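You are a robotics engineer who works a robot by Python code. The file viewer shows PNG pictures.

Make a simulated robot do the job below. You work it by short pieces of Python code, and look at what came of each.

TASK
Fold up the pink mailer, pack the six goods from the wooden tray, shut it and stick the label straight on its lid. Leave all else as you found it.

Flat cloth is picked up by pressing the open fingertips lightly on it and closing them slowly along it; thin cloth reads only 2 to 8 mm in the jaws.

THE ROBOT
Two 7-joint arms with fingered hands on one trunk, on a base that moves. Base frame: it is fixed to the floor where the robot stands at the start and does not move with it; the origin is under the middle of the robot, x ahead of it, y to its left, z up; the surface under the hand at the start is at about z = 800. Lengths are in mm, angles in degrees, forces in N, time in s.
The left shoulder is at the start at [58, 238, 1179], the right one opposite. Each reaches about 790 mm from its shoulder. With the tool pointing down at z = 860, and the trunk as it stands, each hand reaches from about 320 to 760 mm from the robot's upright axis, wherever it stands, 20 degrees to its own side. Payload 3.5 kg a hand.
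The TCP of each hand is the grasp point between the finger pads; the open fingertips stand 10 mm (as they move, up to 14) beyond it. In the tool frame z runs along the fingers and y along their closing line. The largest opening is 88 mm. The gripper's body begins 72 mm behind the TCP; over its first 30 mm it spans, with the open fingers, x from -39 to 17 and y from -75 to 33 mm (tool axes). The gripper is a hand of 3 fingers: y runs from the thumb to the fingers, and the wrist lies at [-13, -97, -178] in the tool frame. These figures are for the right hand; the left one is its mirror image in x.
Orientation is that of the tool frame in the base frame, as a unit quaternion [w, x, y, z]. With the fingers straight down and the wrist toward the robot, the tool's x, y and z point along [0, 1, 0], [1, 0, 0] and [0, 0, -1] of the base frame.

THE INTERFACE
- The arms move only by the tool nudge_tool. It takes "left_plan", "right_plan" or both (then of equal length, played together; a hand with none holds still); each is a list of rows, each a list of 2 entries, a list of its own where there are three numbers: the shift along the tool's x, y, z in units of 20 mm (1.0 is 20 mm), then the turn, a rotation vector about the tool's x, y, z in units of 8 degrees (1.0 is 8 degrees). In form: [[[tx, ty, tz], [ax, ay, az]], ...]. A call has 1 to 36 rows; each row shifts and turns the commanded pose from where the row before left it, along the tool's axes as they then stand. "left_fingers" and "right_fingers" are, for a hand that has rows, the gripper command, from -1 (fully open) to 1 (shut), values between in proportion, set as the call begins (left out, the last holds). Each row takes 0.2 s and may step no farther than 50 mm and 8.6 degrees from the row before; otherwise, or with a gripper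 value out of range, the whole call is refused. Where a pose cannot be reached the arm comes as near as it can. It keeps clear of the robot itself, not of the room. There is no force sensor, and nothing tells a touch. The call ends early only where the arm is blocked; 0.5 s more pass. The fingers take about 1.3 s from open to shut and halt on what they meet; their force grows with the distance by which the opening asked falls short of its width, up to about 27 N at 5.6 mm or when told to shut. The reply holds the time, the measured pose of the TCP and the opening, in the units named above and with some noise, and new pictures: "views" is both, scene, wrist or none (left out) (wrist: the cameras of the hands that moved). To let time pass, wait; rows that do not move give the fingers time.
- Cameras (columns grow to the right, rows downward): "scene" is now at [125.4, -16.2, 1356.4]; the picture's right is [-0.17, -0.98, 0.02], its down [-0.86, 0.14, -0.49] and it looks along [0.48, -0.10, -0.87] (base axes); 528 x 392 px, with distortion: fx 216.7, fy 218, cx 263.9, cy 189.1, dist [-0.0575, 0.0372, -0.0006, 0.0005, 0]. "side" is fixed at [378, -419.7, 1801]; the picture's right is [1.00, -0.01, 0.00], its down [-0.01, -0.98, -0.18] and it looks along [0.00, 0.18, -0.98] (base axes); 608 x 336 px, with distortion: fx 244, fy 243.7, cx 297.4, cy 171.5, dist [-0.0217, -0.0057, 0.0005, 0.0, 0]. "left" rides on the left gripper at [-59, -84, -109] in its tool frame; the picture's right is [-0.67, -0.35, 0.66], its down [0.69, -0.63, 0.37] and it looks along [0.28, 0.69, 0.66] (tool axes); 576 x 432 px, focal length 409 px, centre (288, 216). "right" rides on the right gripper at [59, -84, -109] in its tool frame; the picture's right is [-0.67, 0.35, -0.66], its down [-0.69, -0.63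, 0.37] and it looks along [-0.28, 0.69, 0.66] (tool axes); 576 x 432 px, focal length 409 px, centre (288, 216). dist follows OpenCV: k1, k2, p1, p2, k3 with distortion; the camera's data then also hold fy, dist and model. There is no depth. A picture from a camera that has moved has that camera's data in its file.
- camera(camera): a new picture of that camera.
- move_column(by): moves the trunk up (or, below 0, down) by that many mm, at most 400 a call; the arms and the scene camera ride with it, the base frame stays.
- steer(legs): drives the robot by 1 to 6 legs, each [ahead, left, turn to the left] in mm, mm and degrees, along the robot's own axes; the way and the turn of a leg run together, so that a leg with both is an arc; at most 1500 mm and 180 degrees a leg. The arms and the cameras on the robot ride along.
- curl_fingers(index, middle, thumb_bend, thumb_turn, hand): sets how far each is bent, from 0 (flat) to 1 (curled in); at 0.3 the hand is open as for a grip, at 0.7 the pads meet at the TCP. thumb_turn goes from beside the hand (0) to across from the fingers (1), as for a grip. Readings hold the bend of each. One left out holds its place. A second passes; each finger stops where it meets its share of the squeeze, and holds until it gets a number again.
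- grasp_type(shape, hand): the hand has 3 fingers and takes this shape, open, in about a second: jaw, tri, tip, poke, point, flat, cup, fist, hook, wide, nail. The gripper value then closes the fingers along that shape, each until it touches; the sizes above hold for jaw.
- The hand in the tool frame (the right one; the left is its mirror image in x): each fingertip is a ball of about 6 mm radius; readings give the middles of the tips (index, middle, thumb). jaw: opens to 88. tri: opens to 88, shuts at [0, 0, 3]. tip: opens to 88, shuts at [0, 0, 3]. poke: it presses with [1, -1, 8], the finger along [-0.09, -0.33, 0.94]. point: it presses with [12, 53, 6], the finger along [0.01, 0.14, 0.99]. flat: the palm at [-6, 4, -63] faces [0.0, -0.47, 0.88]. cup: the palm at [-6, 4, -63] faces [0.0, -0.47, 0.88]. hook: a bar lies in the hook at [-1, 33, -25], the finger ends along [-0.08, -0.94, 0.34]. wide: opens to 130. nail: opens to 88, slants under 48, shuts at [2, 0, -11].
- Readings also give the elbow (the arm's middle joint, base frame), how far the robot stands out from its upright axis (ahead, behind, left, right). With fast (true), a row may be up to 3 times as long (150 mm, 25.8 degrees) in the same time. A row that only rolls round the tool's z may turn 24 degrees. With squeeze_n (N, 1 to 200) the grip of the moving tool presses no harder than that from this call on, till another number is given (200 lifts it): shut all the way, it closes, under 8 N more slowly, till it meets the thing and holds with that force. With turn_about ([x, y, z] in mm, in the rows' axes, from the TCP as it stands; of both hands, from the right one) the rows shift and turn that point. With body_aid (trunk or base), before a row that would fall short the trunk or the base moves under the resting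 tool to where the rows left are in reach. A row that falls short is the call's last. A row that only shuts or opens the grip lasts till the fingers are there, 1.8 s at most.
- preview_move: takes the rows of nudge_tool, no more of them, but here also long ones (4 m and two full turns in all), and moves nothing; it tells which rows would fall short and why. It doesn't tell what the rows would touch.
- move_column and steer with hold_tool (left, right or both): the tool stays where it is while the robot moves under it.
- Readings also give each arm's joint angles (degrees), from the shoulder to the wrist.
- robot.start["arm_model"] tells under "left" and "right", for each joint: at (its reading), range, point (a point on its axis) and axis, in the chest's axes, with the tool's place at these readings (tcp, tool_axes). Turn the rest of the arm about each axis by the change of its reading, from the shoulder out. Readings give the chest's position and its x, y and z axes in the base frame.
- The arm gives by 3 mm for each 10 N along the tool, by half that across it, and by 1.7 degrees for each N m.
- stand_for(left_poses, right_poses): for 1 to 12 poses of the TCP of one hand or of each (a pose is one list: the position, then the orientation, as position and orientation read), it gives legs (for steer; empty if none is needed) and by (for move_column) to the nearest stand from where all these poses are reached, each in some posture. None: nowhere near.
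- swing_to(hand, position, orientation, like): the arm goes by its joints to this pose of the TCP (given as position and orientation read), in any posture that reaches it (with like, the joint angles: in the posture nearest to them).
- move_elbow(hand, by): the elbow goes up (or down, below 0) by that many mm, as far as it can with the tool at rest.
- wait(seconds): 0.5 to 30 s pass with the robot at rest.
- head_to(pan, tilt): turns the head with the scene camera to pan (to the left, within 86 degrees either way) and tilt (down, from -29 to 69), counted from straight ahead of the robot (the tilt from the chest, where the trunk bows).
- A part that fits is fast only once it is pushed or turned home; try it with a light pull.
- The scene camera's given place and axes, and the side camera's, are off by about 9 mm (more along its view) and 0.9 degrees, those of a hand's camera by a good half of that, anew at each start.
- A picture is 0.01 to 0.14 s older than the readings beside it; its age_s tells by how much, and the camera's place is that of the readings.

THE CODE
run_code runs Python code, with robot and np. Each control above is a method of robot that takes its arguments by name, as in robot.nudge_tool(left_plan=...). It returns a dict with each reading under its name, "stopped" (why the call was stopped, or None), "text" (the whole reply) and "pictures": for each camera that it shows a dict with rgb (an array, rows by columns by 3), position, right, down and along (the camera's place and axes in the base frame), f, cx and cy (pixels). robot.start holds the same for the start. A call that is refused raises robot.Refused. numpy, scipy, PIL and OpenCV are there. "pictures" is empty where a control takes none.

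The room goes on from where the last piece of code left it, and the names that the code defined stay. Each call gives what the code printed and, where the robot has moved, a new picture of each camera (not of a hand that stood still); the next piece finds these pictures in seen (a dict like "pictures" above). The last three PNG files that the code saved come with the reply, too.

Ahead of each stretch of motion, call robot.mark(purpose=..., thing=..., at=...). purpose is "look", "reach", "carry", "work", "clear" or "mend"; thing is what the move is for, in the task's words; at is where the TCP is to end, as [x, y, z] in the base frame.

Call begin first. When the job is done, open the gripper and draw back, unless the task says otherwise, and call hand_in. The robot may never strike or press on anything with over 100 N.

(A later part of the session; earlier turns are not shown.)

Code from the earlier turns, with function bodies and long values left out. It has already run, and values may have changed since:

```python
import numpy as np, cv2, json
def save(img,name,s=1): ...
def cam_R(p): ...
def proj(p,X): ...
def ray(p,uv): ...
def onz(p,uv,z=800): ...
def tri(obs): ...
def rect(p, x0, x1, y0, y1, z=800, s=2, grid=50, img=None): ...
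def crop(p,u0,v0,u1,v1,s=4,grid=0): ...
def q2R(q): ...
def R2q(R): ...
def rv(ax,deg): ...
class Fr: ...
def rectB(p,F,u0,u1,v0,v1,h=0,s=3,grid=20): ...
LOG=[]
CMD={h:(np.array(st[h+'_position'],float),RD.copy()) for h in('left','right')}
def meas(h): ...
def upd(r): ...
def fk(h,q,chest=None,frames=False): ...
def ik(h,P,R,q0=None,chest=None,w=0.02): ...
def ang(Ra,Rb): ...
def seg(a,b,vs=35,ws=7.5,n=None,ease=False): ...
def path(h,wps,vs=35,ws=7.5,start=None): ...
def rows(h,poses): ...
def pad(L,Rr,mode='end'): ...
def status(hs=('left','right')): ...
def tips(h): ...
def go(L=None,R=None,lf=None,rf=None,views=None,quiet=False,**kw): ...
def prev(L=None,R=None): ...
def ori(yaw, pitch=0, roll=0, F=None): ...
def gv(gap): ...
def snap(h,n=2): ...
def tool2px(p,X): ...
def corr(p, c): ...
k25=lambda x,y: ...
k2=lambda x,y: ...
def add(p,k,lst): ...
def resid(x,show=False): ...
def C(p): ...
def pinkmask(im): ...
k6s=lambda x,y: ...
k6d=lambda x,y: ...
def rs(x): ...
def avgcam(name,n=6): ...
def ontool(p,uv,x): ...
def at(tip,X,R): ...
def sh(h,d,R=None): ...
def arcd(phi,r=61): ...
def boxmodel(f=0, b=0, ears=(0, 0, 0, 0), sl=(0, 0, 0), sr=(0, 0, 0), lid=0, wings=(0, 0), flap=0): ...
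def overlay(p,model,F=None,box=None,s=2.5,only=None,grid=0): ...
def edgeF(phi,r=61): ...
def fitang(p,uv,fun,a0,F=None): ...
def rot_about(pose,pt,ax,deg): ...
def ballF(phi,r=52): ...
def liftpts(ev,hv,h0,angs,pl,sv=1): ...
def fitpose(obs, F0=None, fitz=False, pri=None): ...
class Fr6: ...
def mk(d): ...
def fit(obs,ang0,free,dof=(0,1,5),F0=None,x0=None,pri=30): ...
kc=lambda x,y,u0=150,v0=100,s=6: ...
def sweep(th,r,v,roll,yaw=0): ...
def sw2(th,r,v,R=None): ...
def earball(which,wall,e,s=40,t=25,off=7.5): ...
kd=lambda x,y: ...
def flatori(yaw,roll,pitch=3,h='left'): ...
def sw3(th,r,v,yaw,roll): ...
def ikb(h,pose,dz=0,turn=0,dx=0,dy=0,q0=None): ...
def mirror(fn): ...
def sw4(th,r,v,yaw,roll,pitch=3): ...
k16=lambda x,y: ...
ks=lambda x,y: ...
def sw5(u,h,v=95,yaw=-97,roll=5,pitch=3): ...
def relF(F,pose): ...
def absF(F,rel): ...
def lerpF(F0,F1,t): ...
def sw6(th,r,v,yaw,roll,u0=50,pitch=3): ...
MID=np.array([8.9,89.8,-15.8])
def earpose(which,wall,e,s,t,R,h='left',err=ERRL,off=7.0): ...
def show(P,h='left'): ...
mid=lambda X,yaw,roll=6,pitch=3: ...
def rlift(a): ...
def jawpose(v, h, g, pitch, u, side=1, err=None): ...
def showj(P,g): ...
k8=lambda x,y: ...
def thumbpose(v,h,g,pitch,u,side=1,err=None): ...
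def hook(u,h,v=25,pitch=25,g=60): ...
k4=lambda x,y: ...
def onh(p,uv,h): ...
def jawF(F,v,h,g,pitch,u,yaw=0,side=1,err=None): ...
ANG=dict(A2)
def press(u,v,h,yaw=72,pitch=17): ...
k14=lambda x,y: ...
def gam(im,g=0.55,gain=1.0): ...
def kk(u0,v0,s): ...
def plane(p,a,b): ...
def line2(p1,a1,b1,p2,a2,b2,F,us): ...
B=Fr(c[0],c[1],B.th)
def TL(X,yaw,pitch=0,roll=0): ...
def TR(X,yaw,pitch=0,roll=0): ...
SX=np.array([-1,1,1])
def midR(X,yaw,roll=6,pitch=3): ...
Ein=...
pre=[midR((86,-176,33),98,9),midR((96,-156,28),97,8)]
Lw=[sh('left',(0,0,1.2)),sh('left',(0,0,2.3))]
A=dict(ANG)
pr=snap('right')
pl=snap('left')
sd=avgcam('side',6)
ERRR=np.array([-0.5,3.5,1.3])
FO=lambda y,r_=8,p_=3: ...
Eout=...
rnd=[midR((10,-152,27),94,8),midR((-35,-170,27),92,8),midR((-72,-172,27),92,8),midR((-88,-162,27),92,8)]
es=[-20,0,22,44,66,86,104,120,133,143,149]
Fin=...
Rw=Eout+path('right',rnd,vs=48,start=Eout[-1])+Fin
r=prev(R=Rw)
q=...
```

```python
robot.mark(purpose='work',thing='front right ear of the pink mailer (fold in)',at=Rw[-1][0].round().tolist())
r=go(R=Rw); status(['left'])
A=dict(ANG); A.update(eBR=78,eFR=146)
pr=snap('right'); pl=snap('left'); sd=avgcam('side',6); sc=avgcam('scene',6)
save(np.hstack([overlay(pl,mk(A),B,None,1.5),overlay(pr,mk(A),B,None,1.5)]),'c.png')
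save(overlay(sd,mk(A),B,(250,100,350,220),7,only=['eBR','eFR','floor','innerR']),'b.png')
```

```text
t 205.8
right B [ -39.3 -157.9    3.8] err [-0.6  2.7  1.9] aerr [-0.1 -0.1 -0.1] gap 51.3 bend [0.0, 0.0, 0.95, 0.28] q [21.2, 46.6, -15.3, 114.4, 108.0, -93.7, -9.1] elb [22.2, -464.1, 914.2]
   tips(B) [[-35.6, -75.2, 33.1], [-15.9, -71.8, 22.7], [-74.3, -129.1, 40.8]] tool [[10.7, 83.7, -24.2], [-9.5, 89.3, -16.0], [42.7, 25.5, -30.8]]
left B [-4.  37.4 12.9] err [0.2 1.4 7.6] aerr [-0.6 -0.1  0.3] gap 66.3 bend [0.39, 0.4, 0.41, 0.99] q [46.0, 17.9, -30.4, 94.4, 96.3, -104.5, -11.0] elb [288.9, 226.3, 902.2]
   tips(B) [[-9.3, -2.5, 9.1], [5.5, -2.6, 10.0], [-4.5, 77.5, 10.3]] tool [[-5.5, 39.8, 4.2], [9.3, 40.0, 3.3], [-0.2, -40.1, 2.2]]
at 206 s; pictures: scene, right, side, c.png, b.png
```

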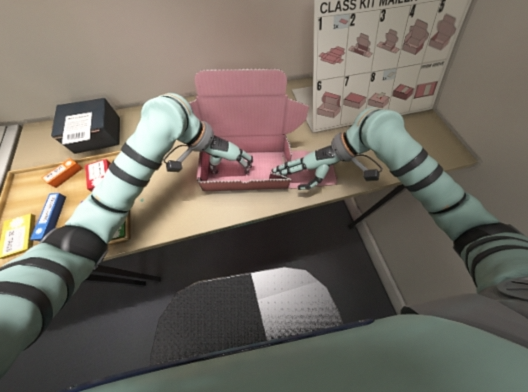

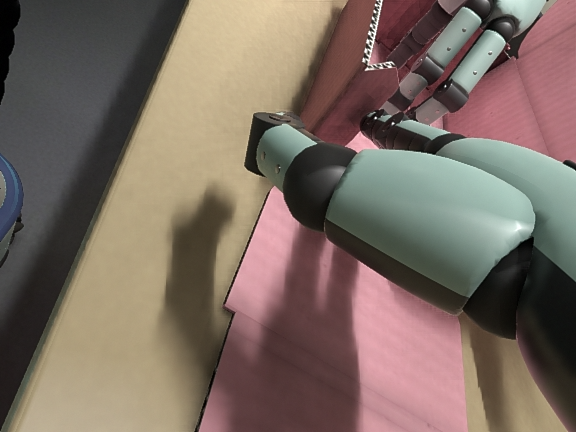

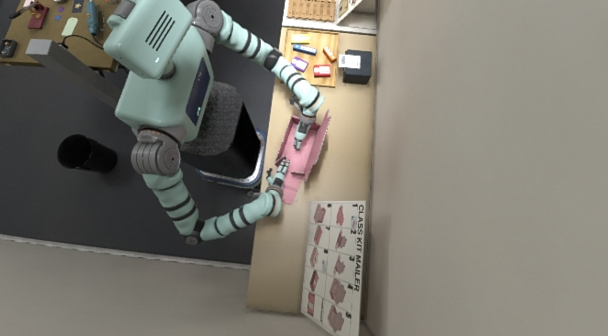

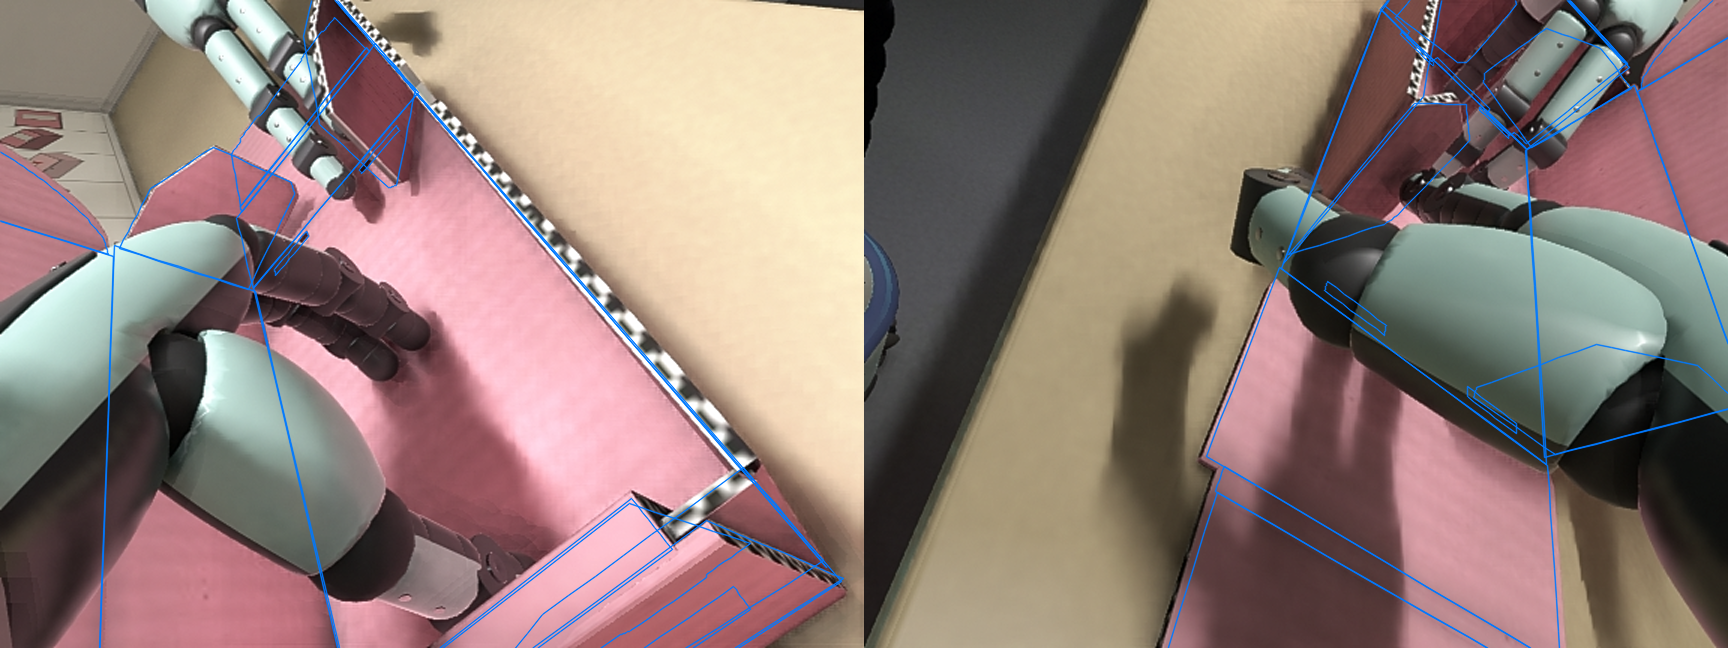

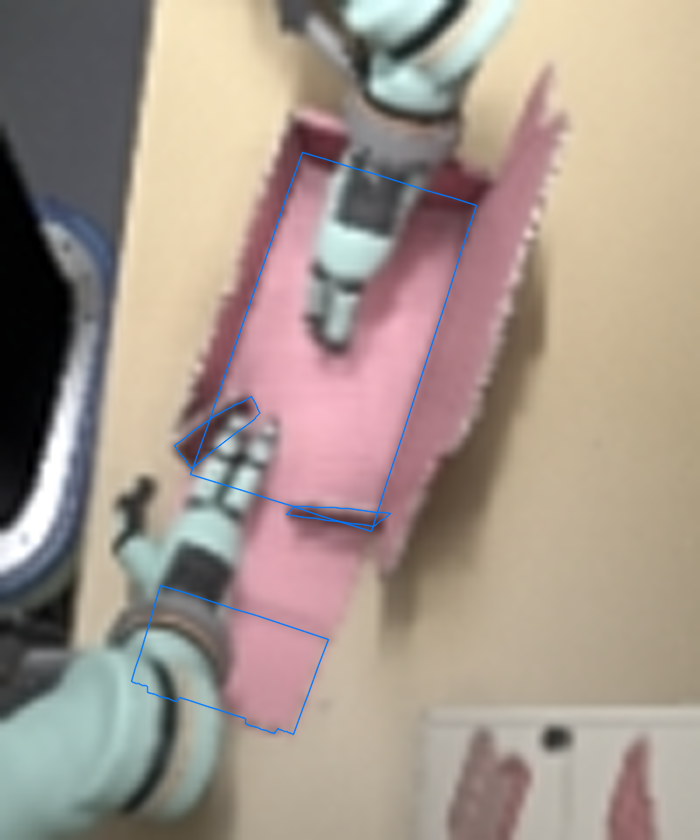

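```python
print([onh(pr,uv,h).round(1).tolist() for uv in[(190,0),(98,212),(2,428)] for h in(0,-3)])
print([onh(pl,uv,0).round(1).tolist() for uv in[(488,0),(575,6)]])
save(crop(pr,0,180,140,432,4),'a.png')
def relp(F,pose): return (F.inv(pose[0]),F.R.T@pose[1])
def absp(F,rp): return (F.p(rp[0]),F.R@rp[1])
def shifted(F,du,dv,dth=0,piv=(0,0)):
    c=F.p((piv[0]+du,piv[1]+dv,0)); G=Fr(0,0,F.th+dth); o=c-G.R@np.array([piv[0],piv[1],0.]); return Fr(o[0],o[1],F.th+dth)
B1=shifted(B,-62,-8,-4.5,(-5,38))
Lrel=relp(B,CMD['left'])
print(B1.o,B1.th,[B.inv(B1.p(X)).round(0).tolist() for X in[(-49.6,-235,0),(-52,-176,0),(-56.5,-107,0),(-56.5,107,0)]])
q,e,a=ik('left',*absp(B1,Lrel),None); print('L',q.round(0),e)
for yaw in(70,80,90,98):
    p=midR(B.inv(B1.p((-28,-222,-14))),yaw,2,6); q,e,a=ik('right',p[0],p[1],None); print(yaw,q.round(0),round(e,1),(p[0]+p[1]@np.array([-13,-97,-178])).round(0)); show([p],'right')
print([(j['range']) for j in robot.start['arm_model']['right']['joints']] if 'joints' in robot.start['arm_model']['right'] else robot.start['arm_model']['right'].keys())
```

```text
[[-130.8, -37.5, 0.0], [-131.8, -32.1, -3.0], [-103.7, -165.2, 0.0], [-103.9, -163.3, -3.0], [-92.3, -220.5, 0.0], [-92.2, -220.1, -3.0]]
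[[-133.4, -11.4, 0.0], [-141.5, 21.4, 0.0]]
[ 329.35397512 -113.6929533   800.        ] -22.9 [[-133.0, -239.0, 0.0], [-131.0, -180.0, 0.0], [-130.0, -111.0, 0.0], [-113.0, 103.0, 0.0]]
L [  40.   19.  -35.  105.   96. -106.   -7.] 0.0016829975553564994
70 [-21.  37.  18. 123. 110. -92. -35.] 0.0 [  95. -473.  926.]
[[-130.0, -233.0, -10.0], [-110.0, -231.0, -15.0], [-185.0, -282.0, -17.0]]
80 [-16.  42.  16. 117. 117. -98. -40.] 0.0 [ 125. -492.  926.]
[[-130.0, -237.0, -10.0], [-110.0, -231.0, -15.0], [-175.0, -294.0, -17.0]]
90 [  -9.   47.   11.  111.  123. -104.  -44.] 0.0 [ 158. -505.  926.]
[[-128.0, -240.0, -10.0], [-110.0, -231.0, -15.0], [-163.0, -304.0, -17.0]]
98 [  -4.   50.    7.  107.  128. -108.  -47.] 0.0 [ 186. -511.  926.]
[[-127.0, -243.0, -10.0], [-110.0, -231.0, -15.0], [-152.0, -311.0, -17.0]]
dict_keys(['at', 'range', 'point', 'axis', 'slides', 'tcp', 'tool_axes'])
at 206 s; pictures: a.png
```

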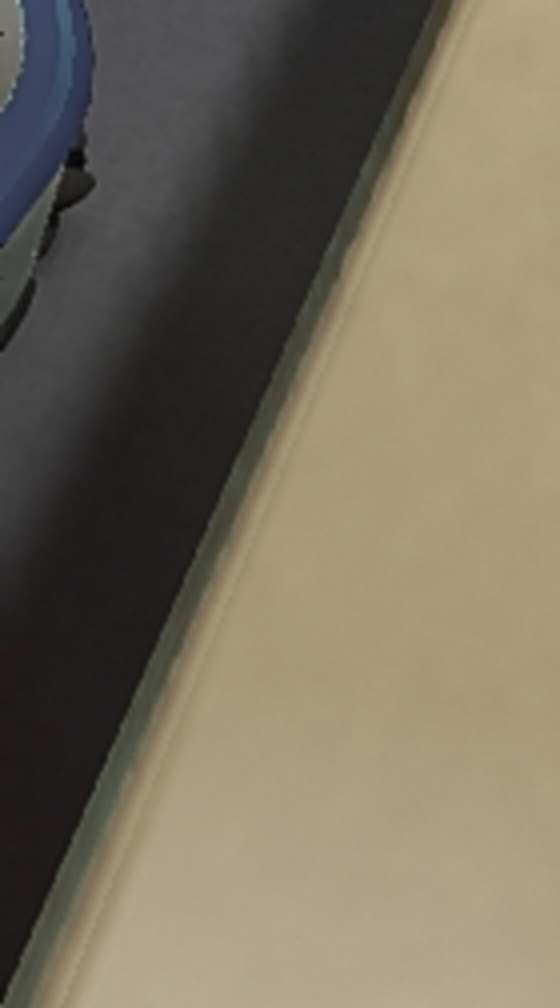

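```python
print(robot.start['arm_model']['right']['range'])
Fout=[earpose('FR',83,e,np.interp(e,[0,100,149],[41,41,51]),17,FO(87),'right',ERRR) for e in [138,122,106,92,80,68]]
ERRR=np.array([-0.5,4.5,1.3])
ret=path('right',[midR((-48,-185,28),88,6,5),midR((-85,-245,28),90,4,9),midR((-110,-272,10),90,3,12),(*midR((-113,-270,-17),90,2,13),20)],vs=42,start=Fout[-1])
Rw=Fout+ret
L0=sh('left',(0,0,2)); Lrel=relp(B,L0)
def lerpB(Fa,Fb,t,piv=(-5,38)):
    c=Fa.p((*piv,0))*(1-t)+Fb.p((*piv,0))*t; th=Fa.th*(1-t)+Fb.th*t; G=Fr(0,0,th); o=c-G.R@np.array([*piv,0.]); return Fr(o[0],o[1],th)
ease=lambda t:0.35*t+0.65*(3*t*t-2*t**3)
Lw=[CMD['left']]*5+[L0]+[absp(lerpB(B,B1,ease(t)),Lrel) for t in np.linspace(0,1,7)[1:]]
print(len(Lw),len(Rw)); r=prev(Lw,Rw)
if 'every row' in r['text']:
    robot.mark(purpose='reach',thing='right side panel of the pink mailer (get under it at the table edge)',at=Rw[-1][0].round().tolist())
    r=go(Lw,Rw)
    ANG.update(eBR=78,eFR=79)
    pr=snap('right'); pl=snap('left'); sd=avgcam('side',6); sc=avgcam('scene',6)
    save(np.hstack([overlay(pl,mk(ANG),B1,None,1.5),overlay(pr,mk(ANG),B1,None,1.5)]),'c.png')
    save(overlay(sc,mk(ANG),B1,(160,70,420,260),4),'b.png')
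```

```text
[[-66.0, 170.0], [-23.0, 147.0], [-147.0, 147.0], [2.0, 144.0], [-164.0, 164.0], [-164.0, 164.0], [-172.0, 172.0]]
12 13
every row is in reach
left fingertips at the last pose, as now bent (base frame): [[320.0, -113.0, 806.0], [333.0, -118.0, 807.0], [355.0, -41.0, 807.0]]
right fingertips at the last pose, as now bent (base frame): [[181.0, -350.0, 793.0], [202.0, -351.0, 783.0], [133.0, -395.0, 785.0]]
t 208.9
left B [-65.9  29.   11.6] err [0.5 1.1 4.3] aerr [-0.3 -0.   0.4] gap 66.7 bend [0.39, 0.39, 0.4, 0.99] q [40.7, 20.0, -34.2, 106.9, 97.0, -106.8, -5.7] elb [268.7, 247.5, 884.4]
   tips(B) [[-74.2, -10.3, 7.6], [-58.9, -11.4, 8.7], [-62.6, 69.6, 9.5]] tool [[-5.5, 39.8, 4.2], [9.8, 39.8, 3.1], [0.4, -40.7, 1.9]]
right B [-120.7 -356.8  -53.3] err [2.7 1.6 0.3] aerr [-0.3  0.1  0. ] gap 49.5 bend [0.0, 0.0, 0.95, 0.28] q [-10.6, 48.9, 13.2, 100.5, 133.8, -104.9, -55.4] elb [-129.9, -457.3, 929.7]
   tips(B) [[-128.6, -282.7, -13.9], [-109.2, -273.3, -18.4], [-162.0, -338.3, -16.2]] tool [[9.9, 80.8, -21.8], [-9.5, 89.3, -16.0], [42.7, 25.5, -30.8]]
at 209 s; pictures: scene, right, left, side, c.png, b.png
```

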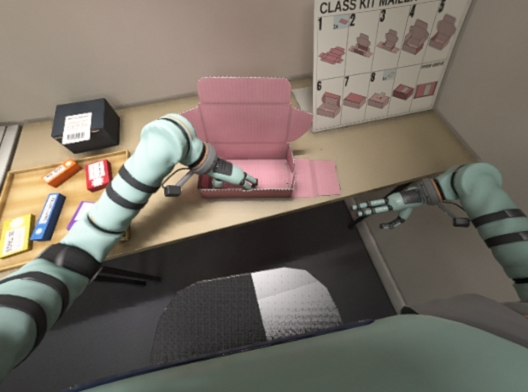

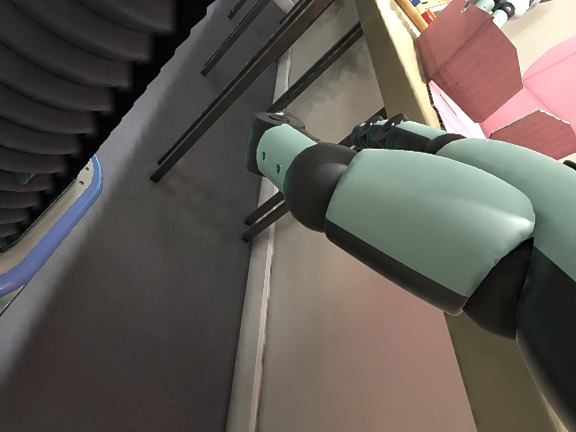

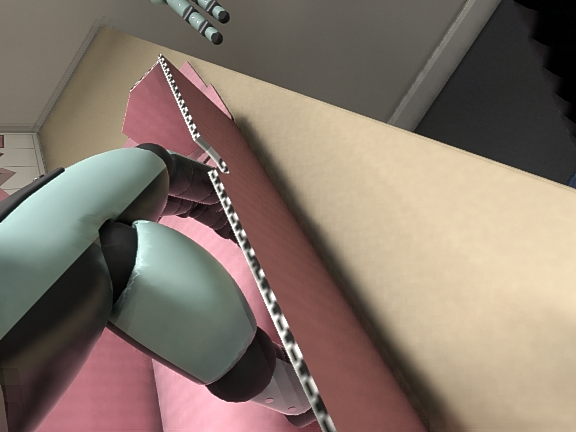

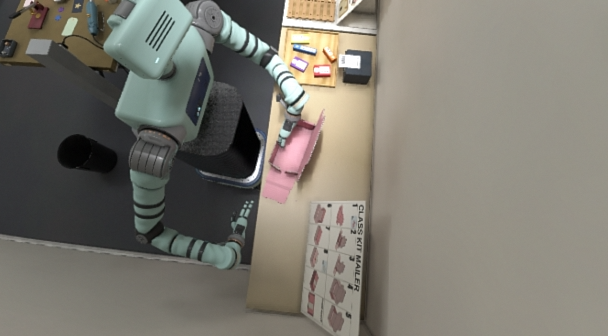

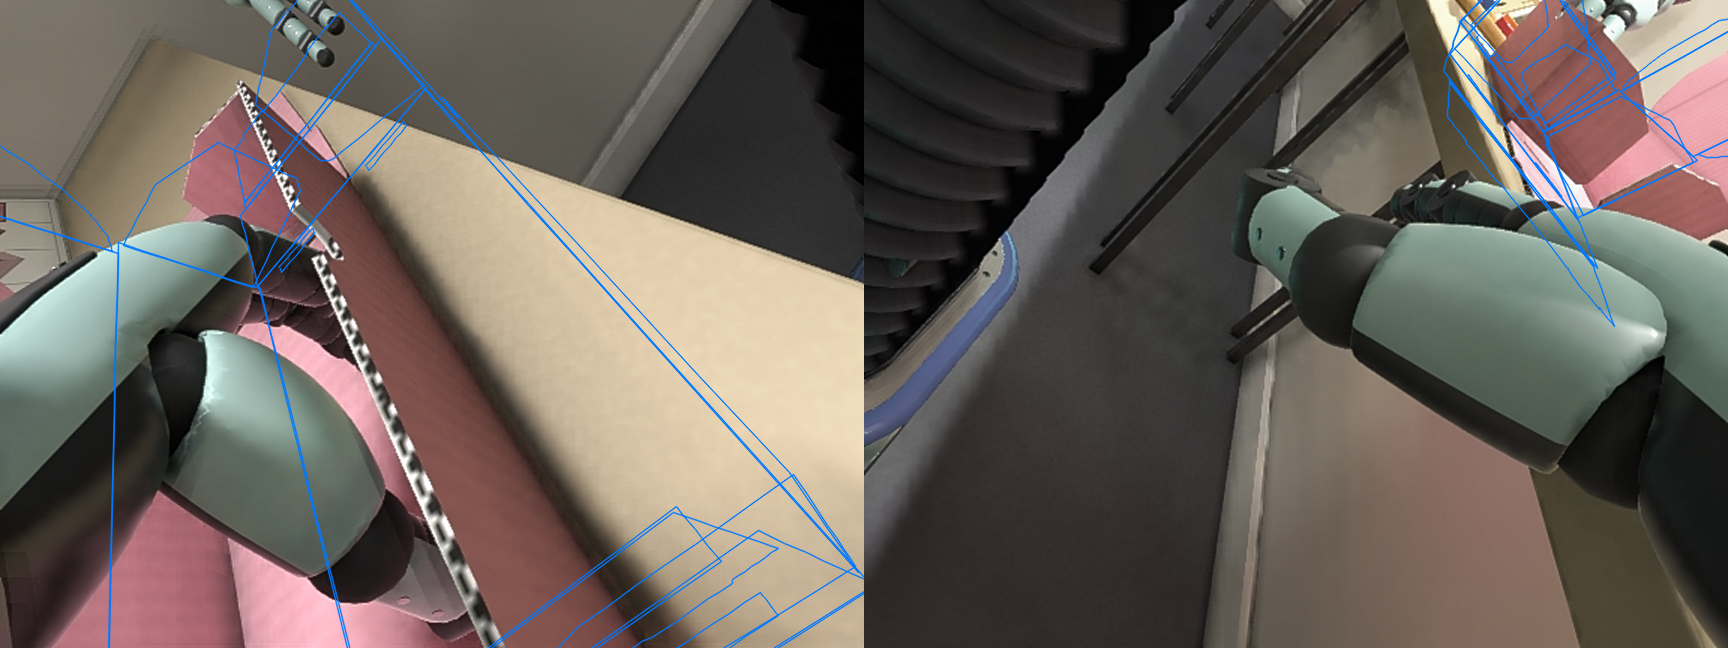

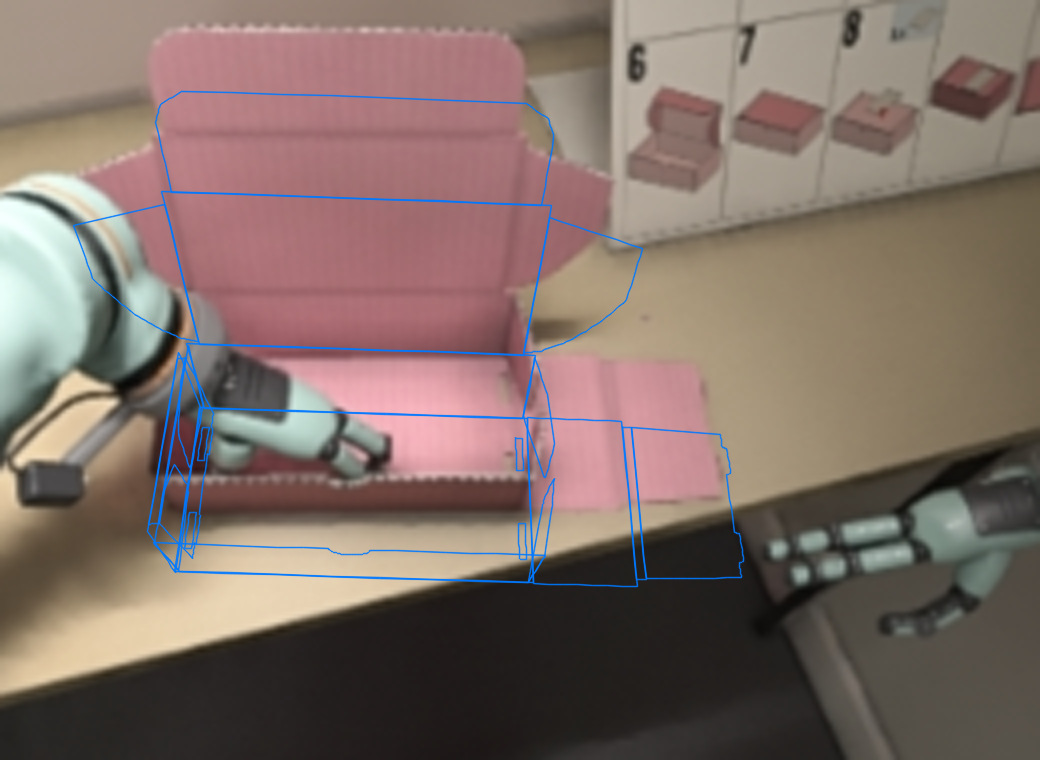

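```python
s4=kk(160,70,4)
obs=[(sc,s4(172,511),'floor',3),(sc,s4(528,512),'floor',2),(sc,s4(721,497),'innerR',10),(sc,s4(702,364),'innerR',1),(sc,s4(602,354),'outerR',1),(sc,s4(620,510),'outerR',2),(pl,(161,56),'front',9),(pl,(213,172),'front',2),(pl,(196,135),'front',8),(pl,(235,120),'floor',2),(sc,s4(164,132),'lid',1),(sc,s4(523,137),'lid',2),(sc,s4(508,292),'lid',3)]
x,d=fit(obs,ANG,['f','b','lid'],dof=(0,1,5))
F=Fr6(B,x); print(F.inv(B.p(tips('left'))).round(1), B.inv(F.p((-49.6,-235,0))))
save(overlay(pl,mk(d),F,None,1.7),'a.png'); save(overlay(sc,mk(d),F,(160,70,420,260),4),'b.png')
```

```text
pose [-21.5  -5.3   0.    0.    0.   -2.3] {'f': 82.9, 'b': 82.8, 'lid': -2.5} res [1.5 2.1 0.6 1.9 0.9 0.8 1.7 0.9 0.9 0.3 3.2 1.9 0.8]
[[-52.4  -7.1   7.6]
 [-37.1  -7.6   8.7]
 [-44.   73.2   9.5]] [ -80.61077492 -238.07708954    0.        ]
at 209 s; pictures: a.png, b.png
```

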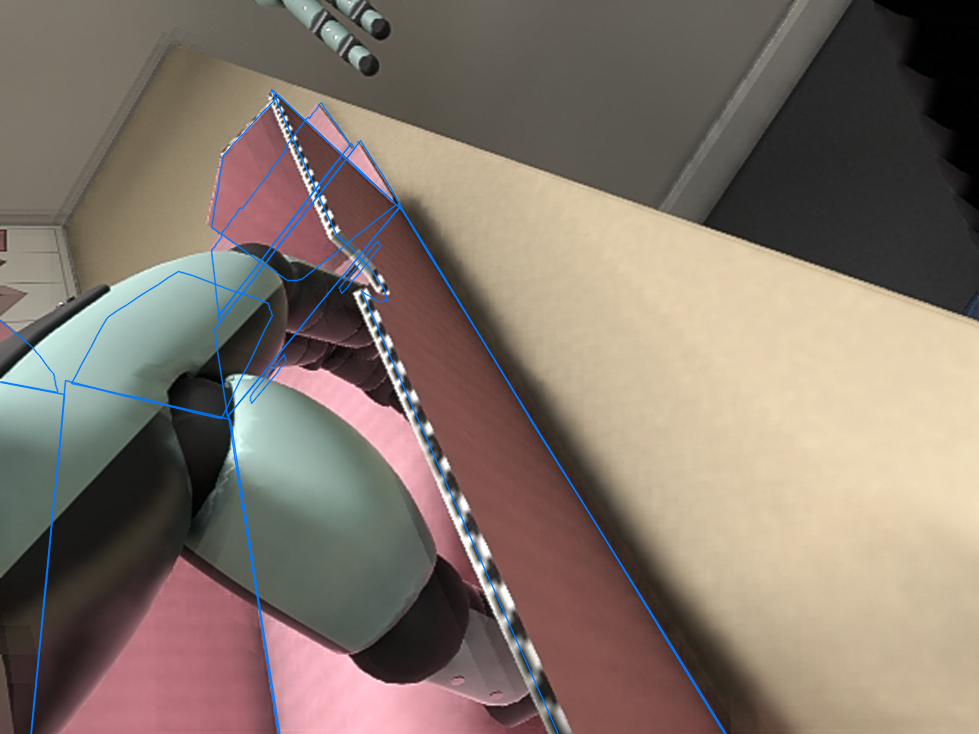

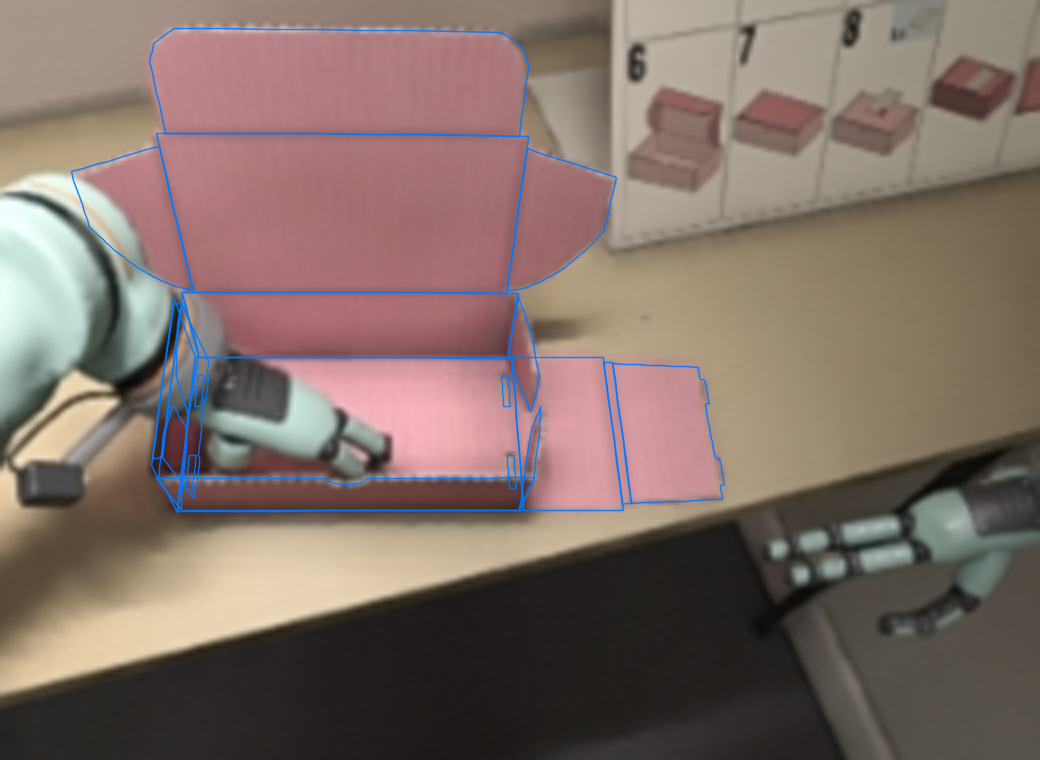

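```python
ANG.update(d); c=F.p((0,0,0)); F0=Fr(c[0],c[1],B.th-2.3)
B1=shifted(F0,-37,-3,-4,(-50,-7)); Lrel=relp(F0,CMD['left'])
print([B.inv(B1.p(X)).round(0).tolist() for X in[(-49.6,-235,0),(-56.5,-107,0),(-50,-7,0)]])
Lw=[absp(lerpB(F0,B1,ease(t),(-50,-7)),Lrel) for t in np.linspace(0,1,5)[1:]]
robot.mark(purpose='carry',thing='pink mailer (panel corner over the table edge)',at=Lw[-1][0].round().tolist())
r=go(Lw)
pr=snap('right'); pl=snap('left'); sc=avgcam('scene',6)
save(np.hstack([overlay(pl,mk(ANG),B1,None,1.5),overlay(pr,mk(ANG),B1,None,1.5)]),'c.png')
save(overlay(sc,mk(ANG),B1,(160,70,420,260),4),'b.png')
```

```text
[[-133.0, -238.0, 0.0], [-126.0, -110.0, 0.0], [-109.0, -12.0, 0.0]]
t 210.2
left B [-101.2   26.    11.6] err [-0.4  0.1  4.3] aerr [-0.5  0.2  0.7] gap 66.9 bend [0.39, 0.39, 0.4, 0.99] q [38.0, 21.1, -36.4, 113.0, 98.5, -108.5, -4.1] elb [257.3, 259.1, 878.2]
   tips(B) [[-110.7, -13.3, 7.7], [-97.5, -15.8, 9.9], [-95.3, 66.3, 9.3]] tool [[-4.0, 40.2, 4.3], [9.4, 40.9, 2.0], [0.4, -40.7, 1.9]]
at 210 s; pictures: scene, left, side, c.png, b.png
```

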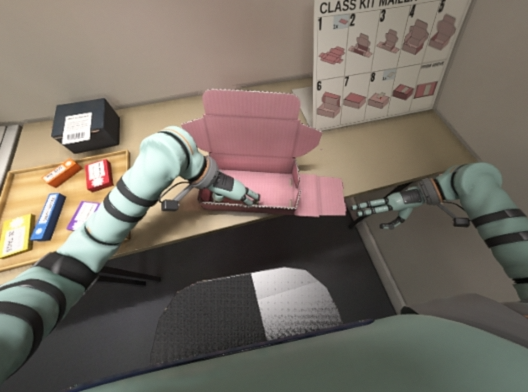

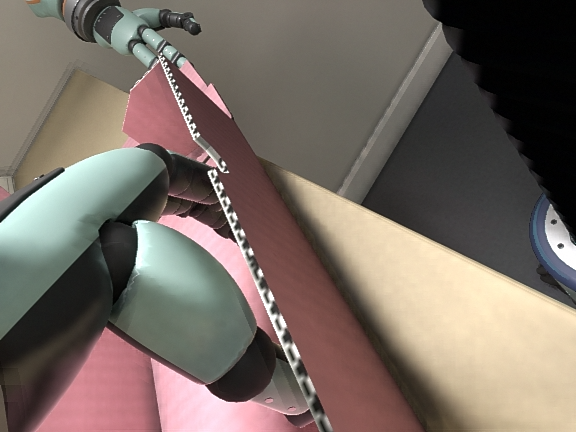

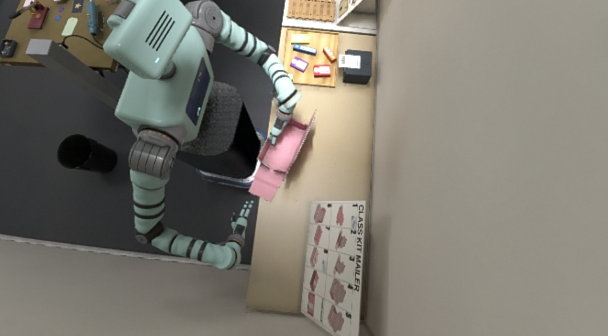

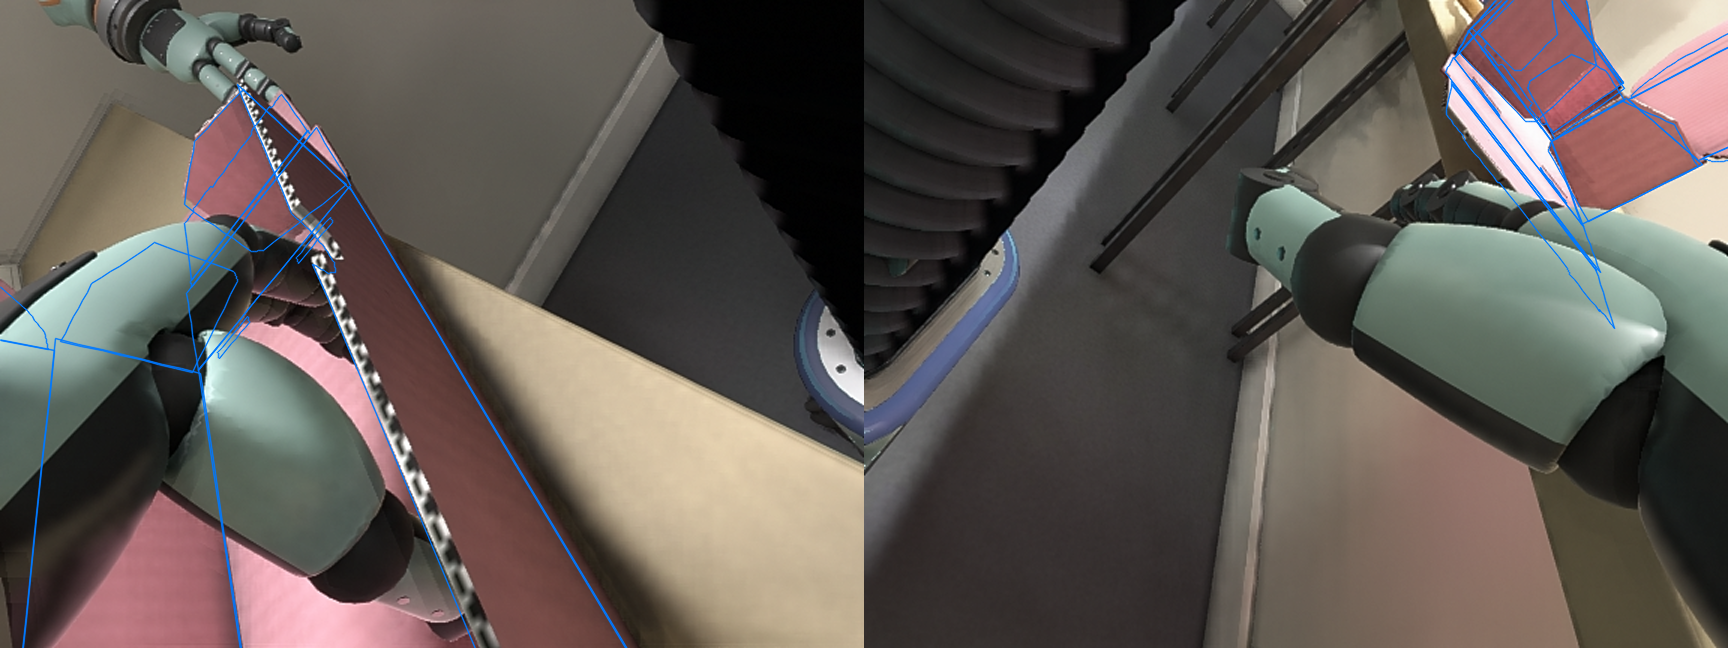

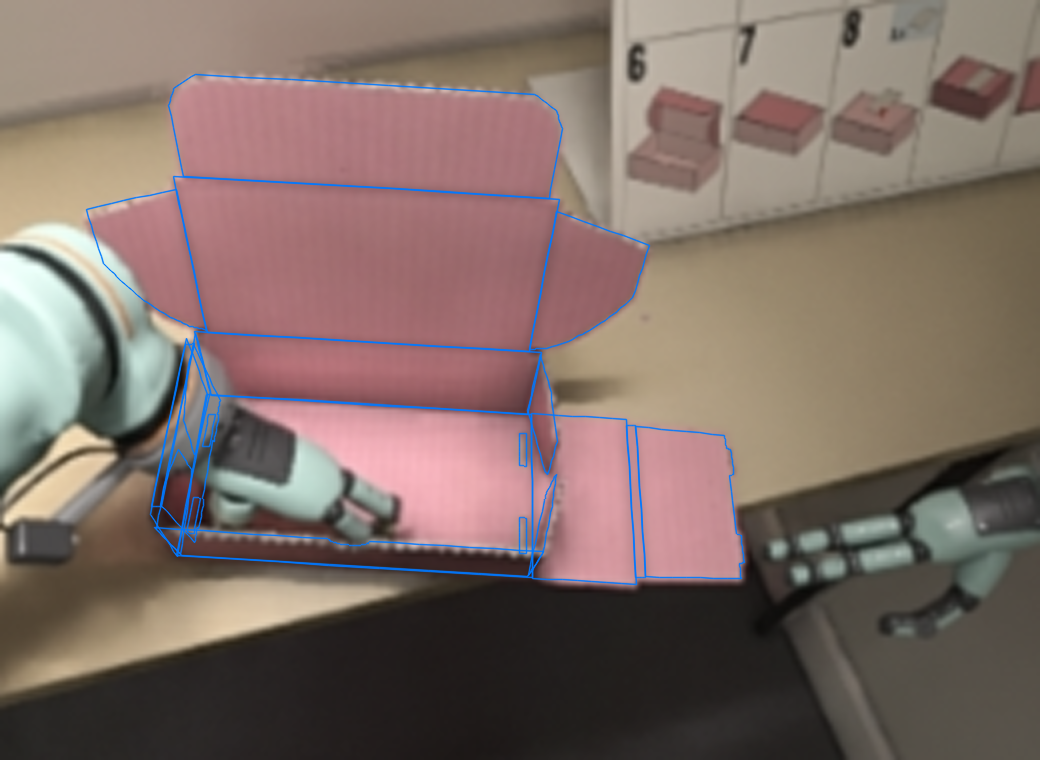

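```python
Bold=B; B=B1; ANG.update(f=82.5,b=83,lid=-2); status()
ERRR=np.array([1.0,3.0,1.0])
pts=[((-25,-250,-18),96,2,13),((-25,-230,-16),96,2,13),((-25,-219,-8),95,2,13),((-24,-214,5),94,2,13),((-21,-211,19),93,2,12),((-18,-206,34),92,2,12),((-15,-197,51),91,1,13),((-13,-184,68),90,1,15),((-12,-168,83),90,0,18),((-12,-150,94),90,0,21),((-12,-130,101),90,0,23),((-12,-112,104),90,0,24)]
Rw=[midR(X,y,r_,p_) for X,y,r_,p_ in pts]
Lw=[sh('left',(0,0,-1.5)),sh('left',(0,0,-3))]
print([Bold.inv(p[0]+p[1]@(MID*SX)).round(0).tolist() for p in Rw[:5]])
r=prev(Lw,Rw)
if 'every row' in r['text']:
    robot.mark(purpose='work',thing='right side wall of the pink mailer (fold up)',at=Rw[-1][0].round().tolist())
    r=go(Lw,Rw)
    A=dict(ANG); A.update(r1=70,r2=20,r3=18)
    pr=snap('right'); pl=snap('left'); sc=avgcam('scene',6)
    save(np.hstack([overlay(pl,mk(A),B,None,1.5,only=['outerR','innerR','eFR','floor']),overlay(pr,mk(A),B,None,1.5,only=['outerR','innerR','eFR','floor'])]),'c.png')
    save(overlay(sc,mk(A),B,(160,70,420,260),4),'b.png')
```

```text
left B [-46.6  31.4  11.6] err [-0.4  0.   4.3] aerr [-0.5  0.1  0.7] gap 66.9 bend [0.39, 0.39, 0.4, 0.99] q [38.0, 21.1, -36.4, 113.0, 98.5, -108.5, -4.1] elb [257.3, 259.1, 878.2]
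   tips(B) [[-51.6, -8.7, 7.7], [-38.3, -9.7, 9.9], [-45.1, 72.1, 9.3]] tool [[-4.0, 40.2, 4.3], [9.4, 40.9, 2.0], [0.4, -40.7, 1.9]]
right B [ -23.8 -351.4  -53.2] err [2.6 1.7 0.4] aerr [-0.4  0.  -0.1] gap 49.7 bend [0.0, 0.0, 0.97, 0.28] q [-10.6, 49.0, 13.2, 100.6, 133.7, -104.8, -55.3] elb [-129.9, -457.3, 929.7]
   tips(B) [[-39.7, -278.5, -14.0], [-21.4, -267.1, -18.5], [-66.8, -337.4, -16.1]] tool [[9.9, 80.8, -21.8], [-9.5, 89.3, -16.0], [42.7, 25.5, -30.8]]
[[-112.0, -259.0, -19.0], [-110.0, -239.0, -17.0], [-109.0, -228.0, -9.0], [-107.0, -223.0, 4.0], [-104.0, -221.0, 18.0]]
every row is in reach
left fingertips at the last pose, as now bent (base frame): [[285.0, -103.0, 803.0], [297.0, -110.0, 805.0], [326.0, -33.0, 804.0]]
right fingertips at the last pose, as now bent (base frame): [[255.0, -216.0, 905.0], [276.0, -215.0, 903.0], [203.0, -251.0, 891.0]]
t 213.1
left B [-46.3  31.   11.4] err [-0.2 -0.4  7.1] aerr [-0.5  0.1  0.6] gap 66.6 bend [0.39, 0.39, 0.4, 0.99] q [38.1, 21.0, -36.4, 112.6, 98.5, -108.4, -4.4] elb [259.5, 255.9, 880.2]
   tips(B) [[-52.8, -8.8, 7.9], [-37.5, -9.0, 9.3], [-44.9, 72.5, 9.1]] tool [[-5.3, 39.9, 3.9], [10.0, 39.7, 2.4], [0.3, -41.6, 1.9]]
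right B [ -20.7 -189.8   53. ] err [1.2 0.8 1. ] aerr [-0.2 -0.2  0.2] gap 49.7 bend [0.0, 0.0, 0.95, 0.28] q [-3.5, 44.4, 8.3, 126.7, 123.8, -86.9, -31.5] elb [-98.2, -448.7, 905.4]
   tips(B) [[-31.0, -124.7, 105.5], [-12.9, -112.7, 115.3], [-63.6, -179.1, 91.3]] tool [[9.9, 80.8, -21.8], [-8.3, 95.7, -25.9], [42.7, 25.5, -30.8]]
at 213 s; pictures: scene, right, side, c.png, b.png
```

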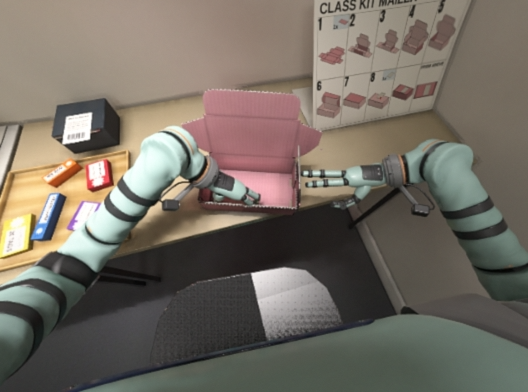

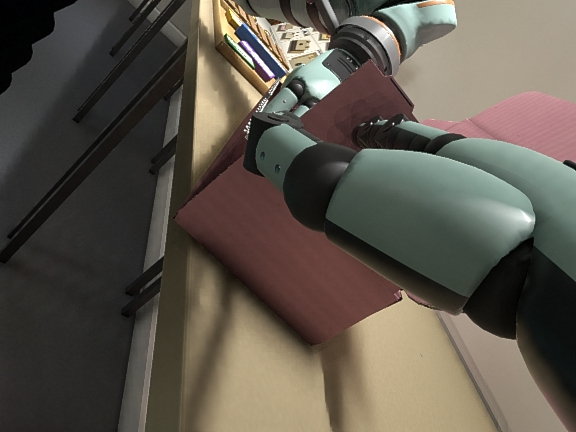

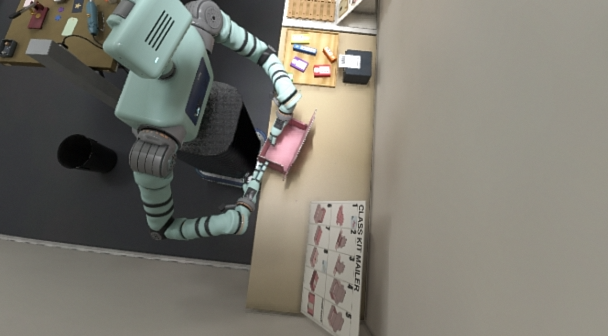

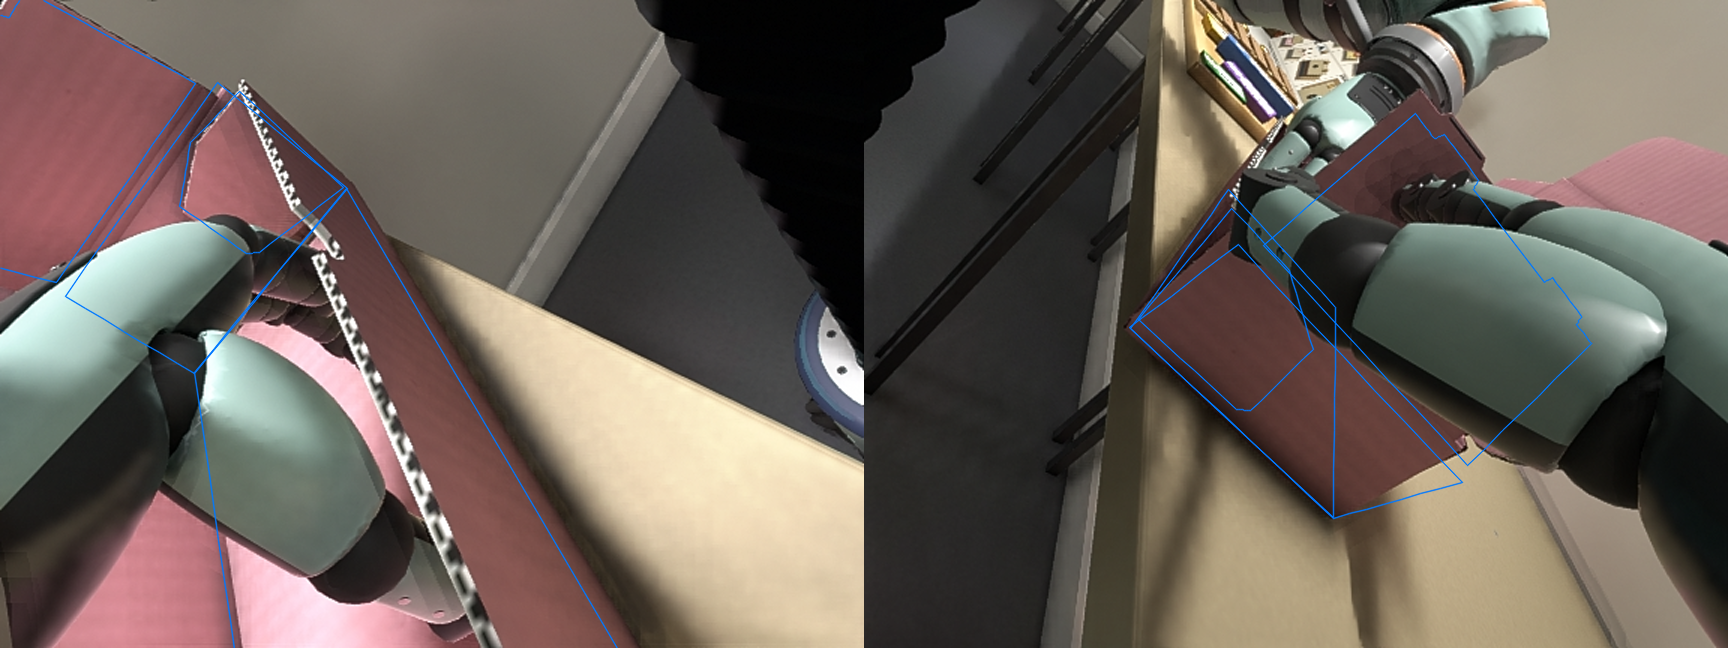

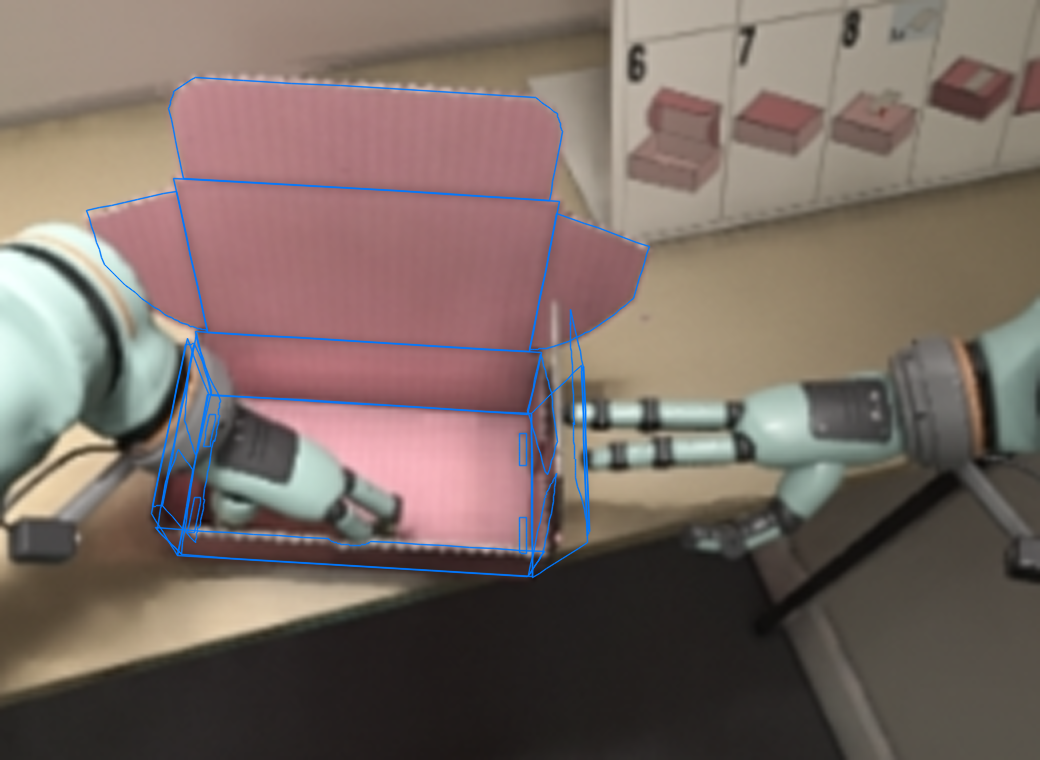

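```python
ERRR=np.array([1.0,1.5,1.0])
g=26
JR=lambda v,h,g,pt,u=-21: jawpose(v,h,g,pt,u,side=-1,err=ERRR)
Rw=[JR(v,h,g,pt) for v,h,pt in[(158,71,27),(142,82,31),(127,90,35),(112,94,38),(98,93,39),(88,87,36),(82.5,81,33),(79.5,75.5,30)]]
showj(Rw,g); r=prev(R=Rw)
if 'every row' in r['text']:
    robot.mark(purpose='work',thing='right inner wall of the pink mailer (roll in)',at=Rw[-1][0].round().tolist())
    r=upd(robot.grasp_type(shape='jaw',hand='right')); status(['right'])
    r=go(R=Rw,rf=gv(g)); status(['left'])
    A=dict(ANG); A.update(r1=90,r2=45,r3=45,eFR=90,eBR=90)
    pr=snap('right'); pl=snap('left'); sc=avgcam('scene',6)
    on=['outerR','innerR','stripR','eFR','floor']
    save(np.hstack([overlay(pl,mk(A),B,None,1.5,only=on),overlay(pr,mk(A),B,None,1.5,only=on)]),'c.png')
    save(overlay(sc,mk(A),B,(160,70,420,260),4,only=on),'b.png')
```

```text
[[-24.0, -160.0, 70.0], [-24.0, -193.0, 53.0]]
[[-24.0, -144.0, 81.0], [-24.0, -176.0, 62.0]]
[[-24.0, -129.0, 89.0], [-24.0, -160.0, 68.0]]
[[-24.0, -114.0, 93.0], [-24.0, -143.0, 70.0]]
[[-24.0, -100.0, 92.0], [-24.0, -129.0, 69.0]]
[[-24.0, -90.0, 86.0], [-24.0, -120.0, 64.0]]
[[-24.0, -84.0, 80.0], [-24.0, -116.0, 60.0]]
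[[-24.0, -81.0, 74.0], [-24.0, -114.0, 56.0]]
every row is in reach
right fingertips at the last pose, as now bent (base frame): [[289.0, -136.0, 927.0], [310.0, -134.0, 938.0], [238.0, -170.0, 907.0]]
right B [ -21.  -189.6   52.8] err [0.9 1.  0.8] aerr [-0.2 -0.2  0.2] gap 84.1 bend [0.29, 0.27, 0.33, 0.95] q [-3.5, 44.3, 8.3, 126.7, 123.8, -86.9, -31.6] elb [-96.5, -449.3, 907.3]
   tips(B) [[-26.7, -142.6, 71.5], [-12.8, -138.0, 72.2], [-23.8, -228.9, 32.1]] tool [[5.4, 50.6, 1.9], [-8.5, 55.0, 3.1], [3.0, -44.3, 3.1]]
t 216.1
right B [-23.7 -98.3  70. ] err [0.3 0.2 2.2] aerr [-0.2 -0.2  0.3] gap 26.4 bend [0.55, 0.56, 0.58, 1.0] q [5.3, 35.2, -2.6, 130.2, 110.9, -81.4, -23.6] elb [-48.8, -414.8, 868.1]
   tips(B) [[-28.1, -76.8, 77.5], [-14.6, -78.1, 76.6], [-23.1, -115.6, 56.3]] tool [[4.3, 22.4, 4.2], [-9.2, 20.7, 4.3], [-0.4, -21.9, 3.3]]
left B [-46.5  31.   11.4] err [-0.4 -0.4  7.1] aerr [-0.5  0.1  0.6] gap 66.6 bend [0.39, 0.39, 0.4, 0.99] q [38.2, 21.1, -36.4, 112.7, 98.6, -108.4, -4.3] elb [257.7, 256.9, 877.1]
   tips(B) [[-52.9, -8.7, 7.9], [-37.6, -9.0, 9.3], [-45.0, 72.6, 9.1]] tool [[-5.3, 39.9, 3.9], [10.0, 39.7, 2.4], [0.3, -41.6, 1.9]]
at 216 s; pictures: scene, right, side, c.png, b.png
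```

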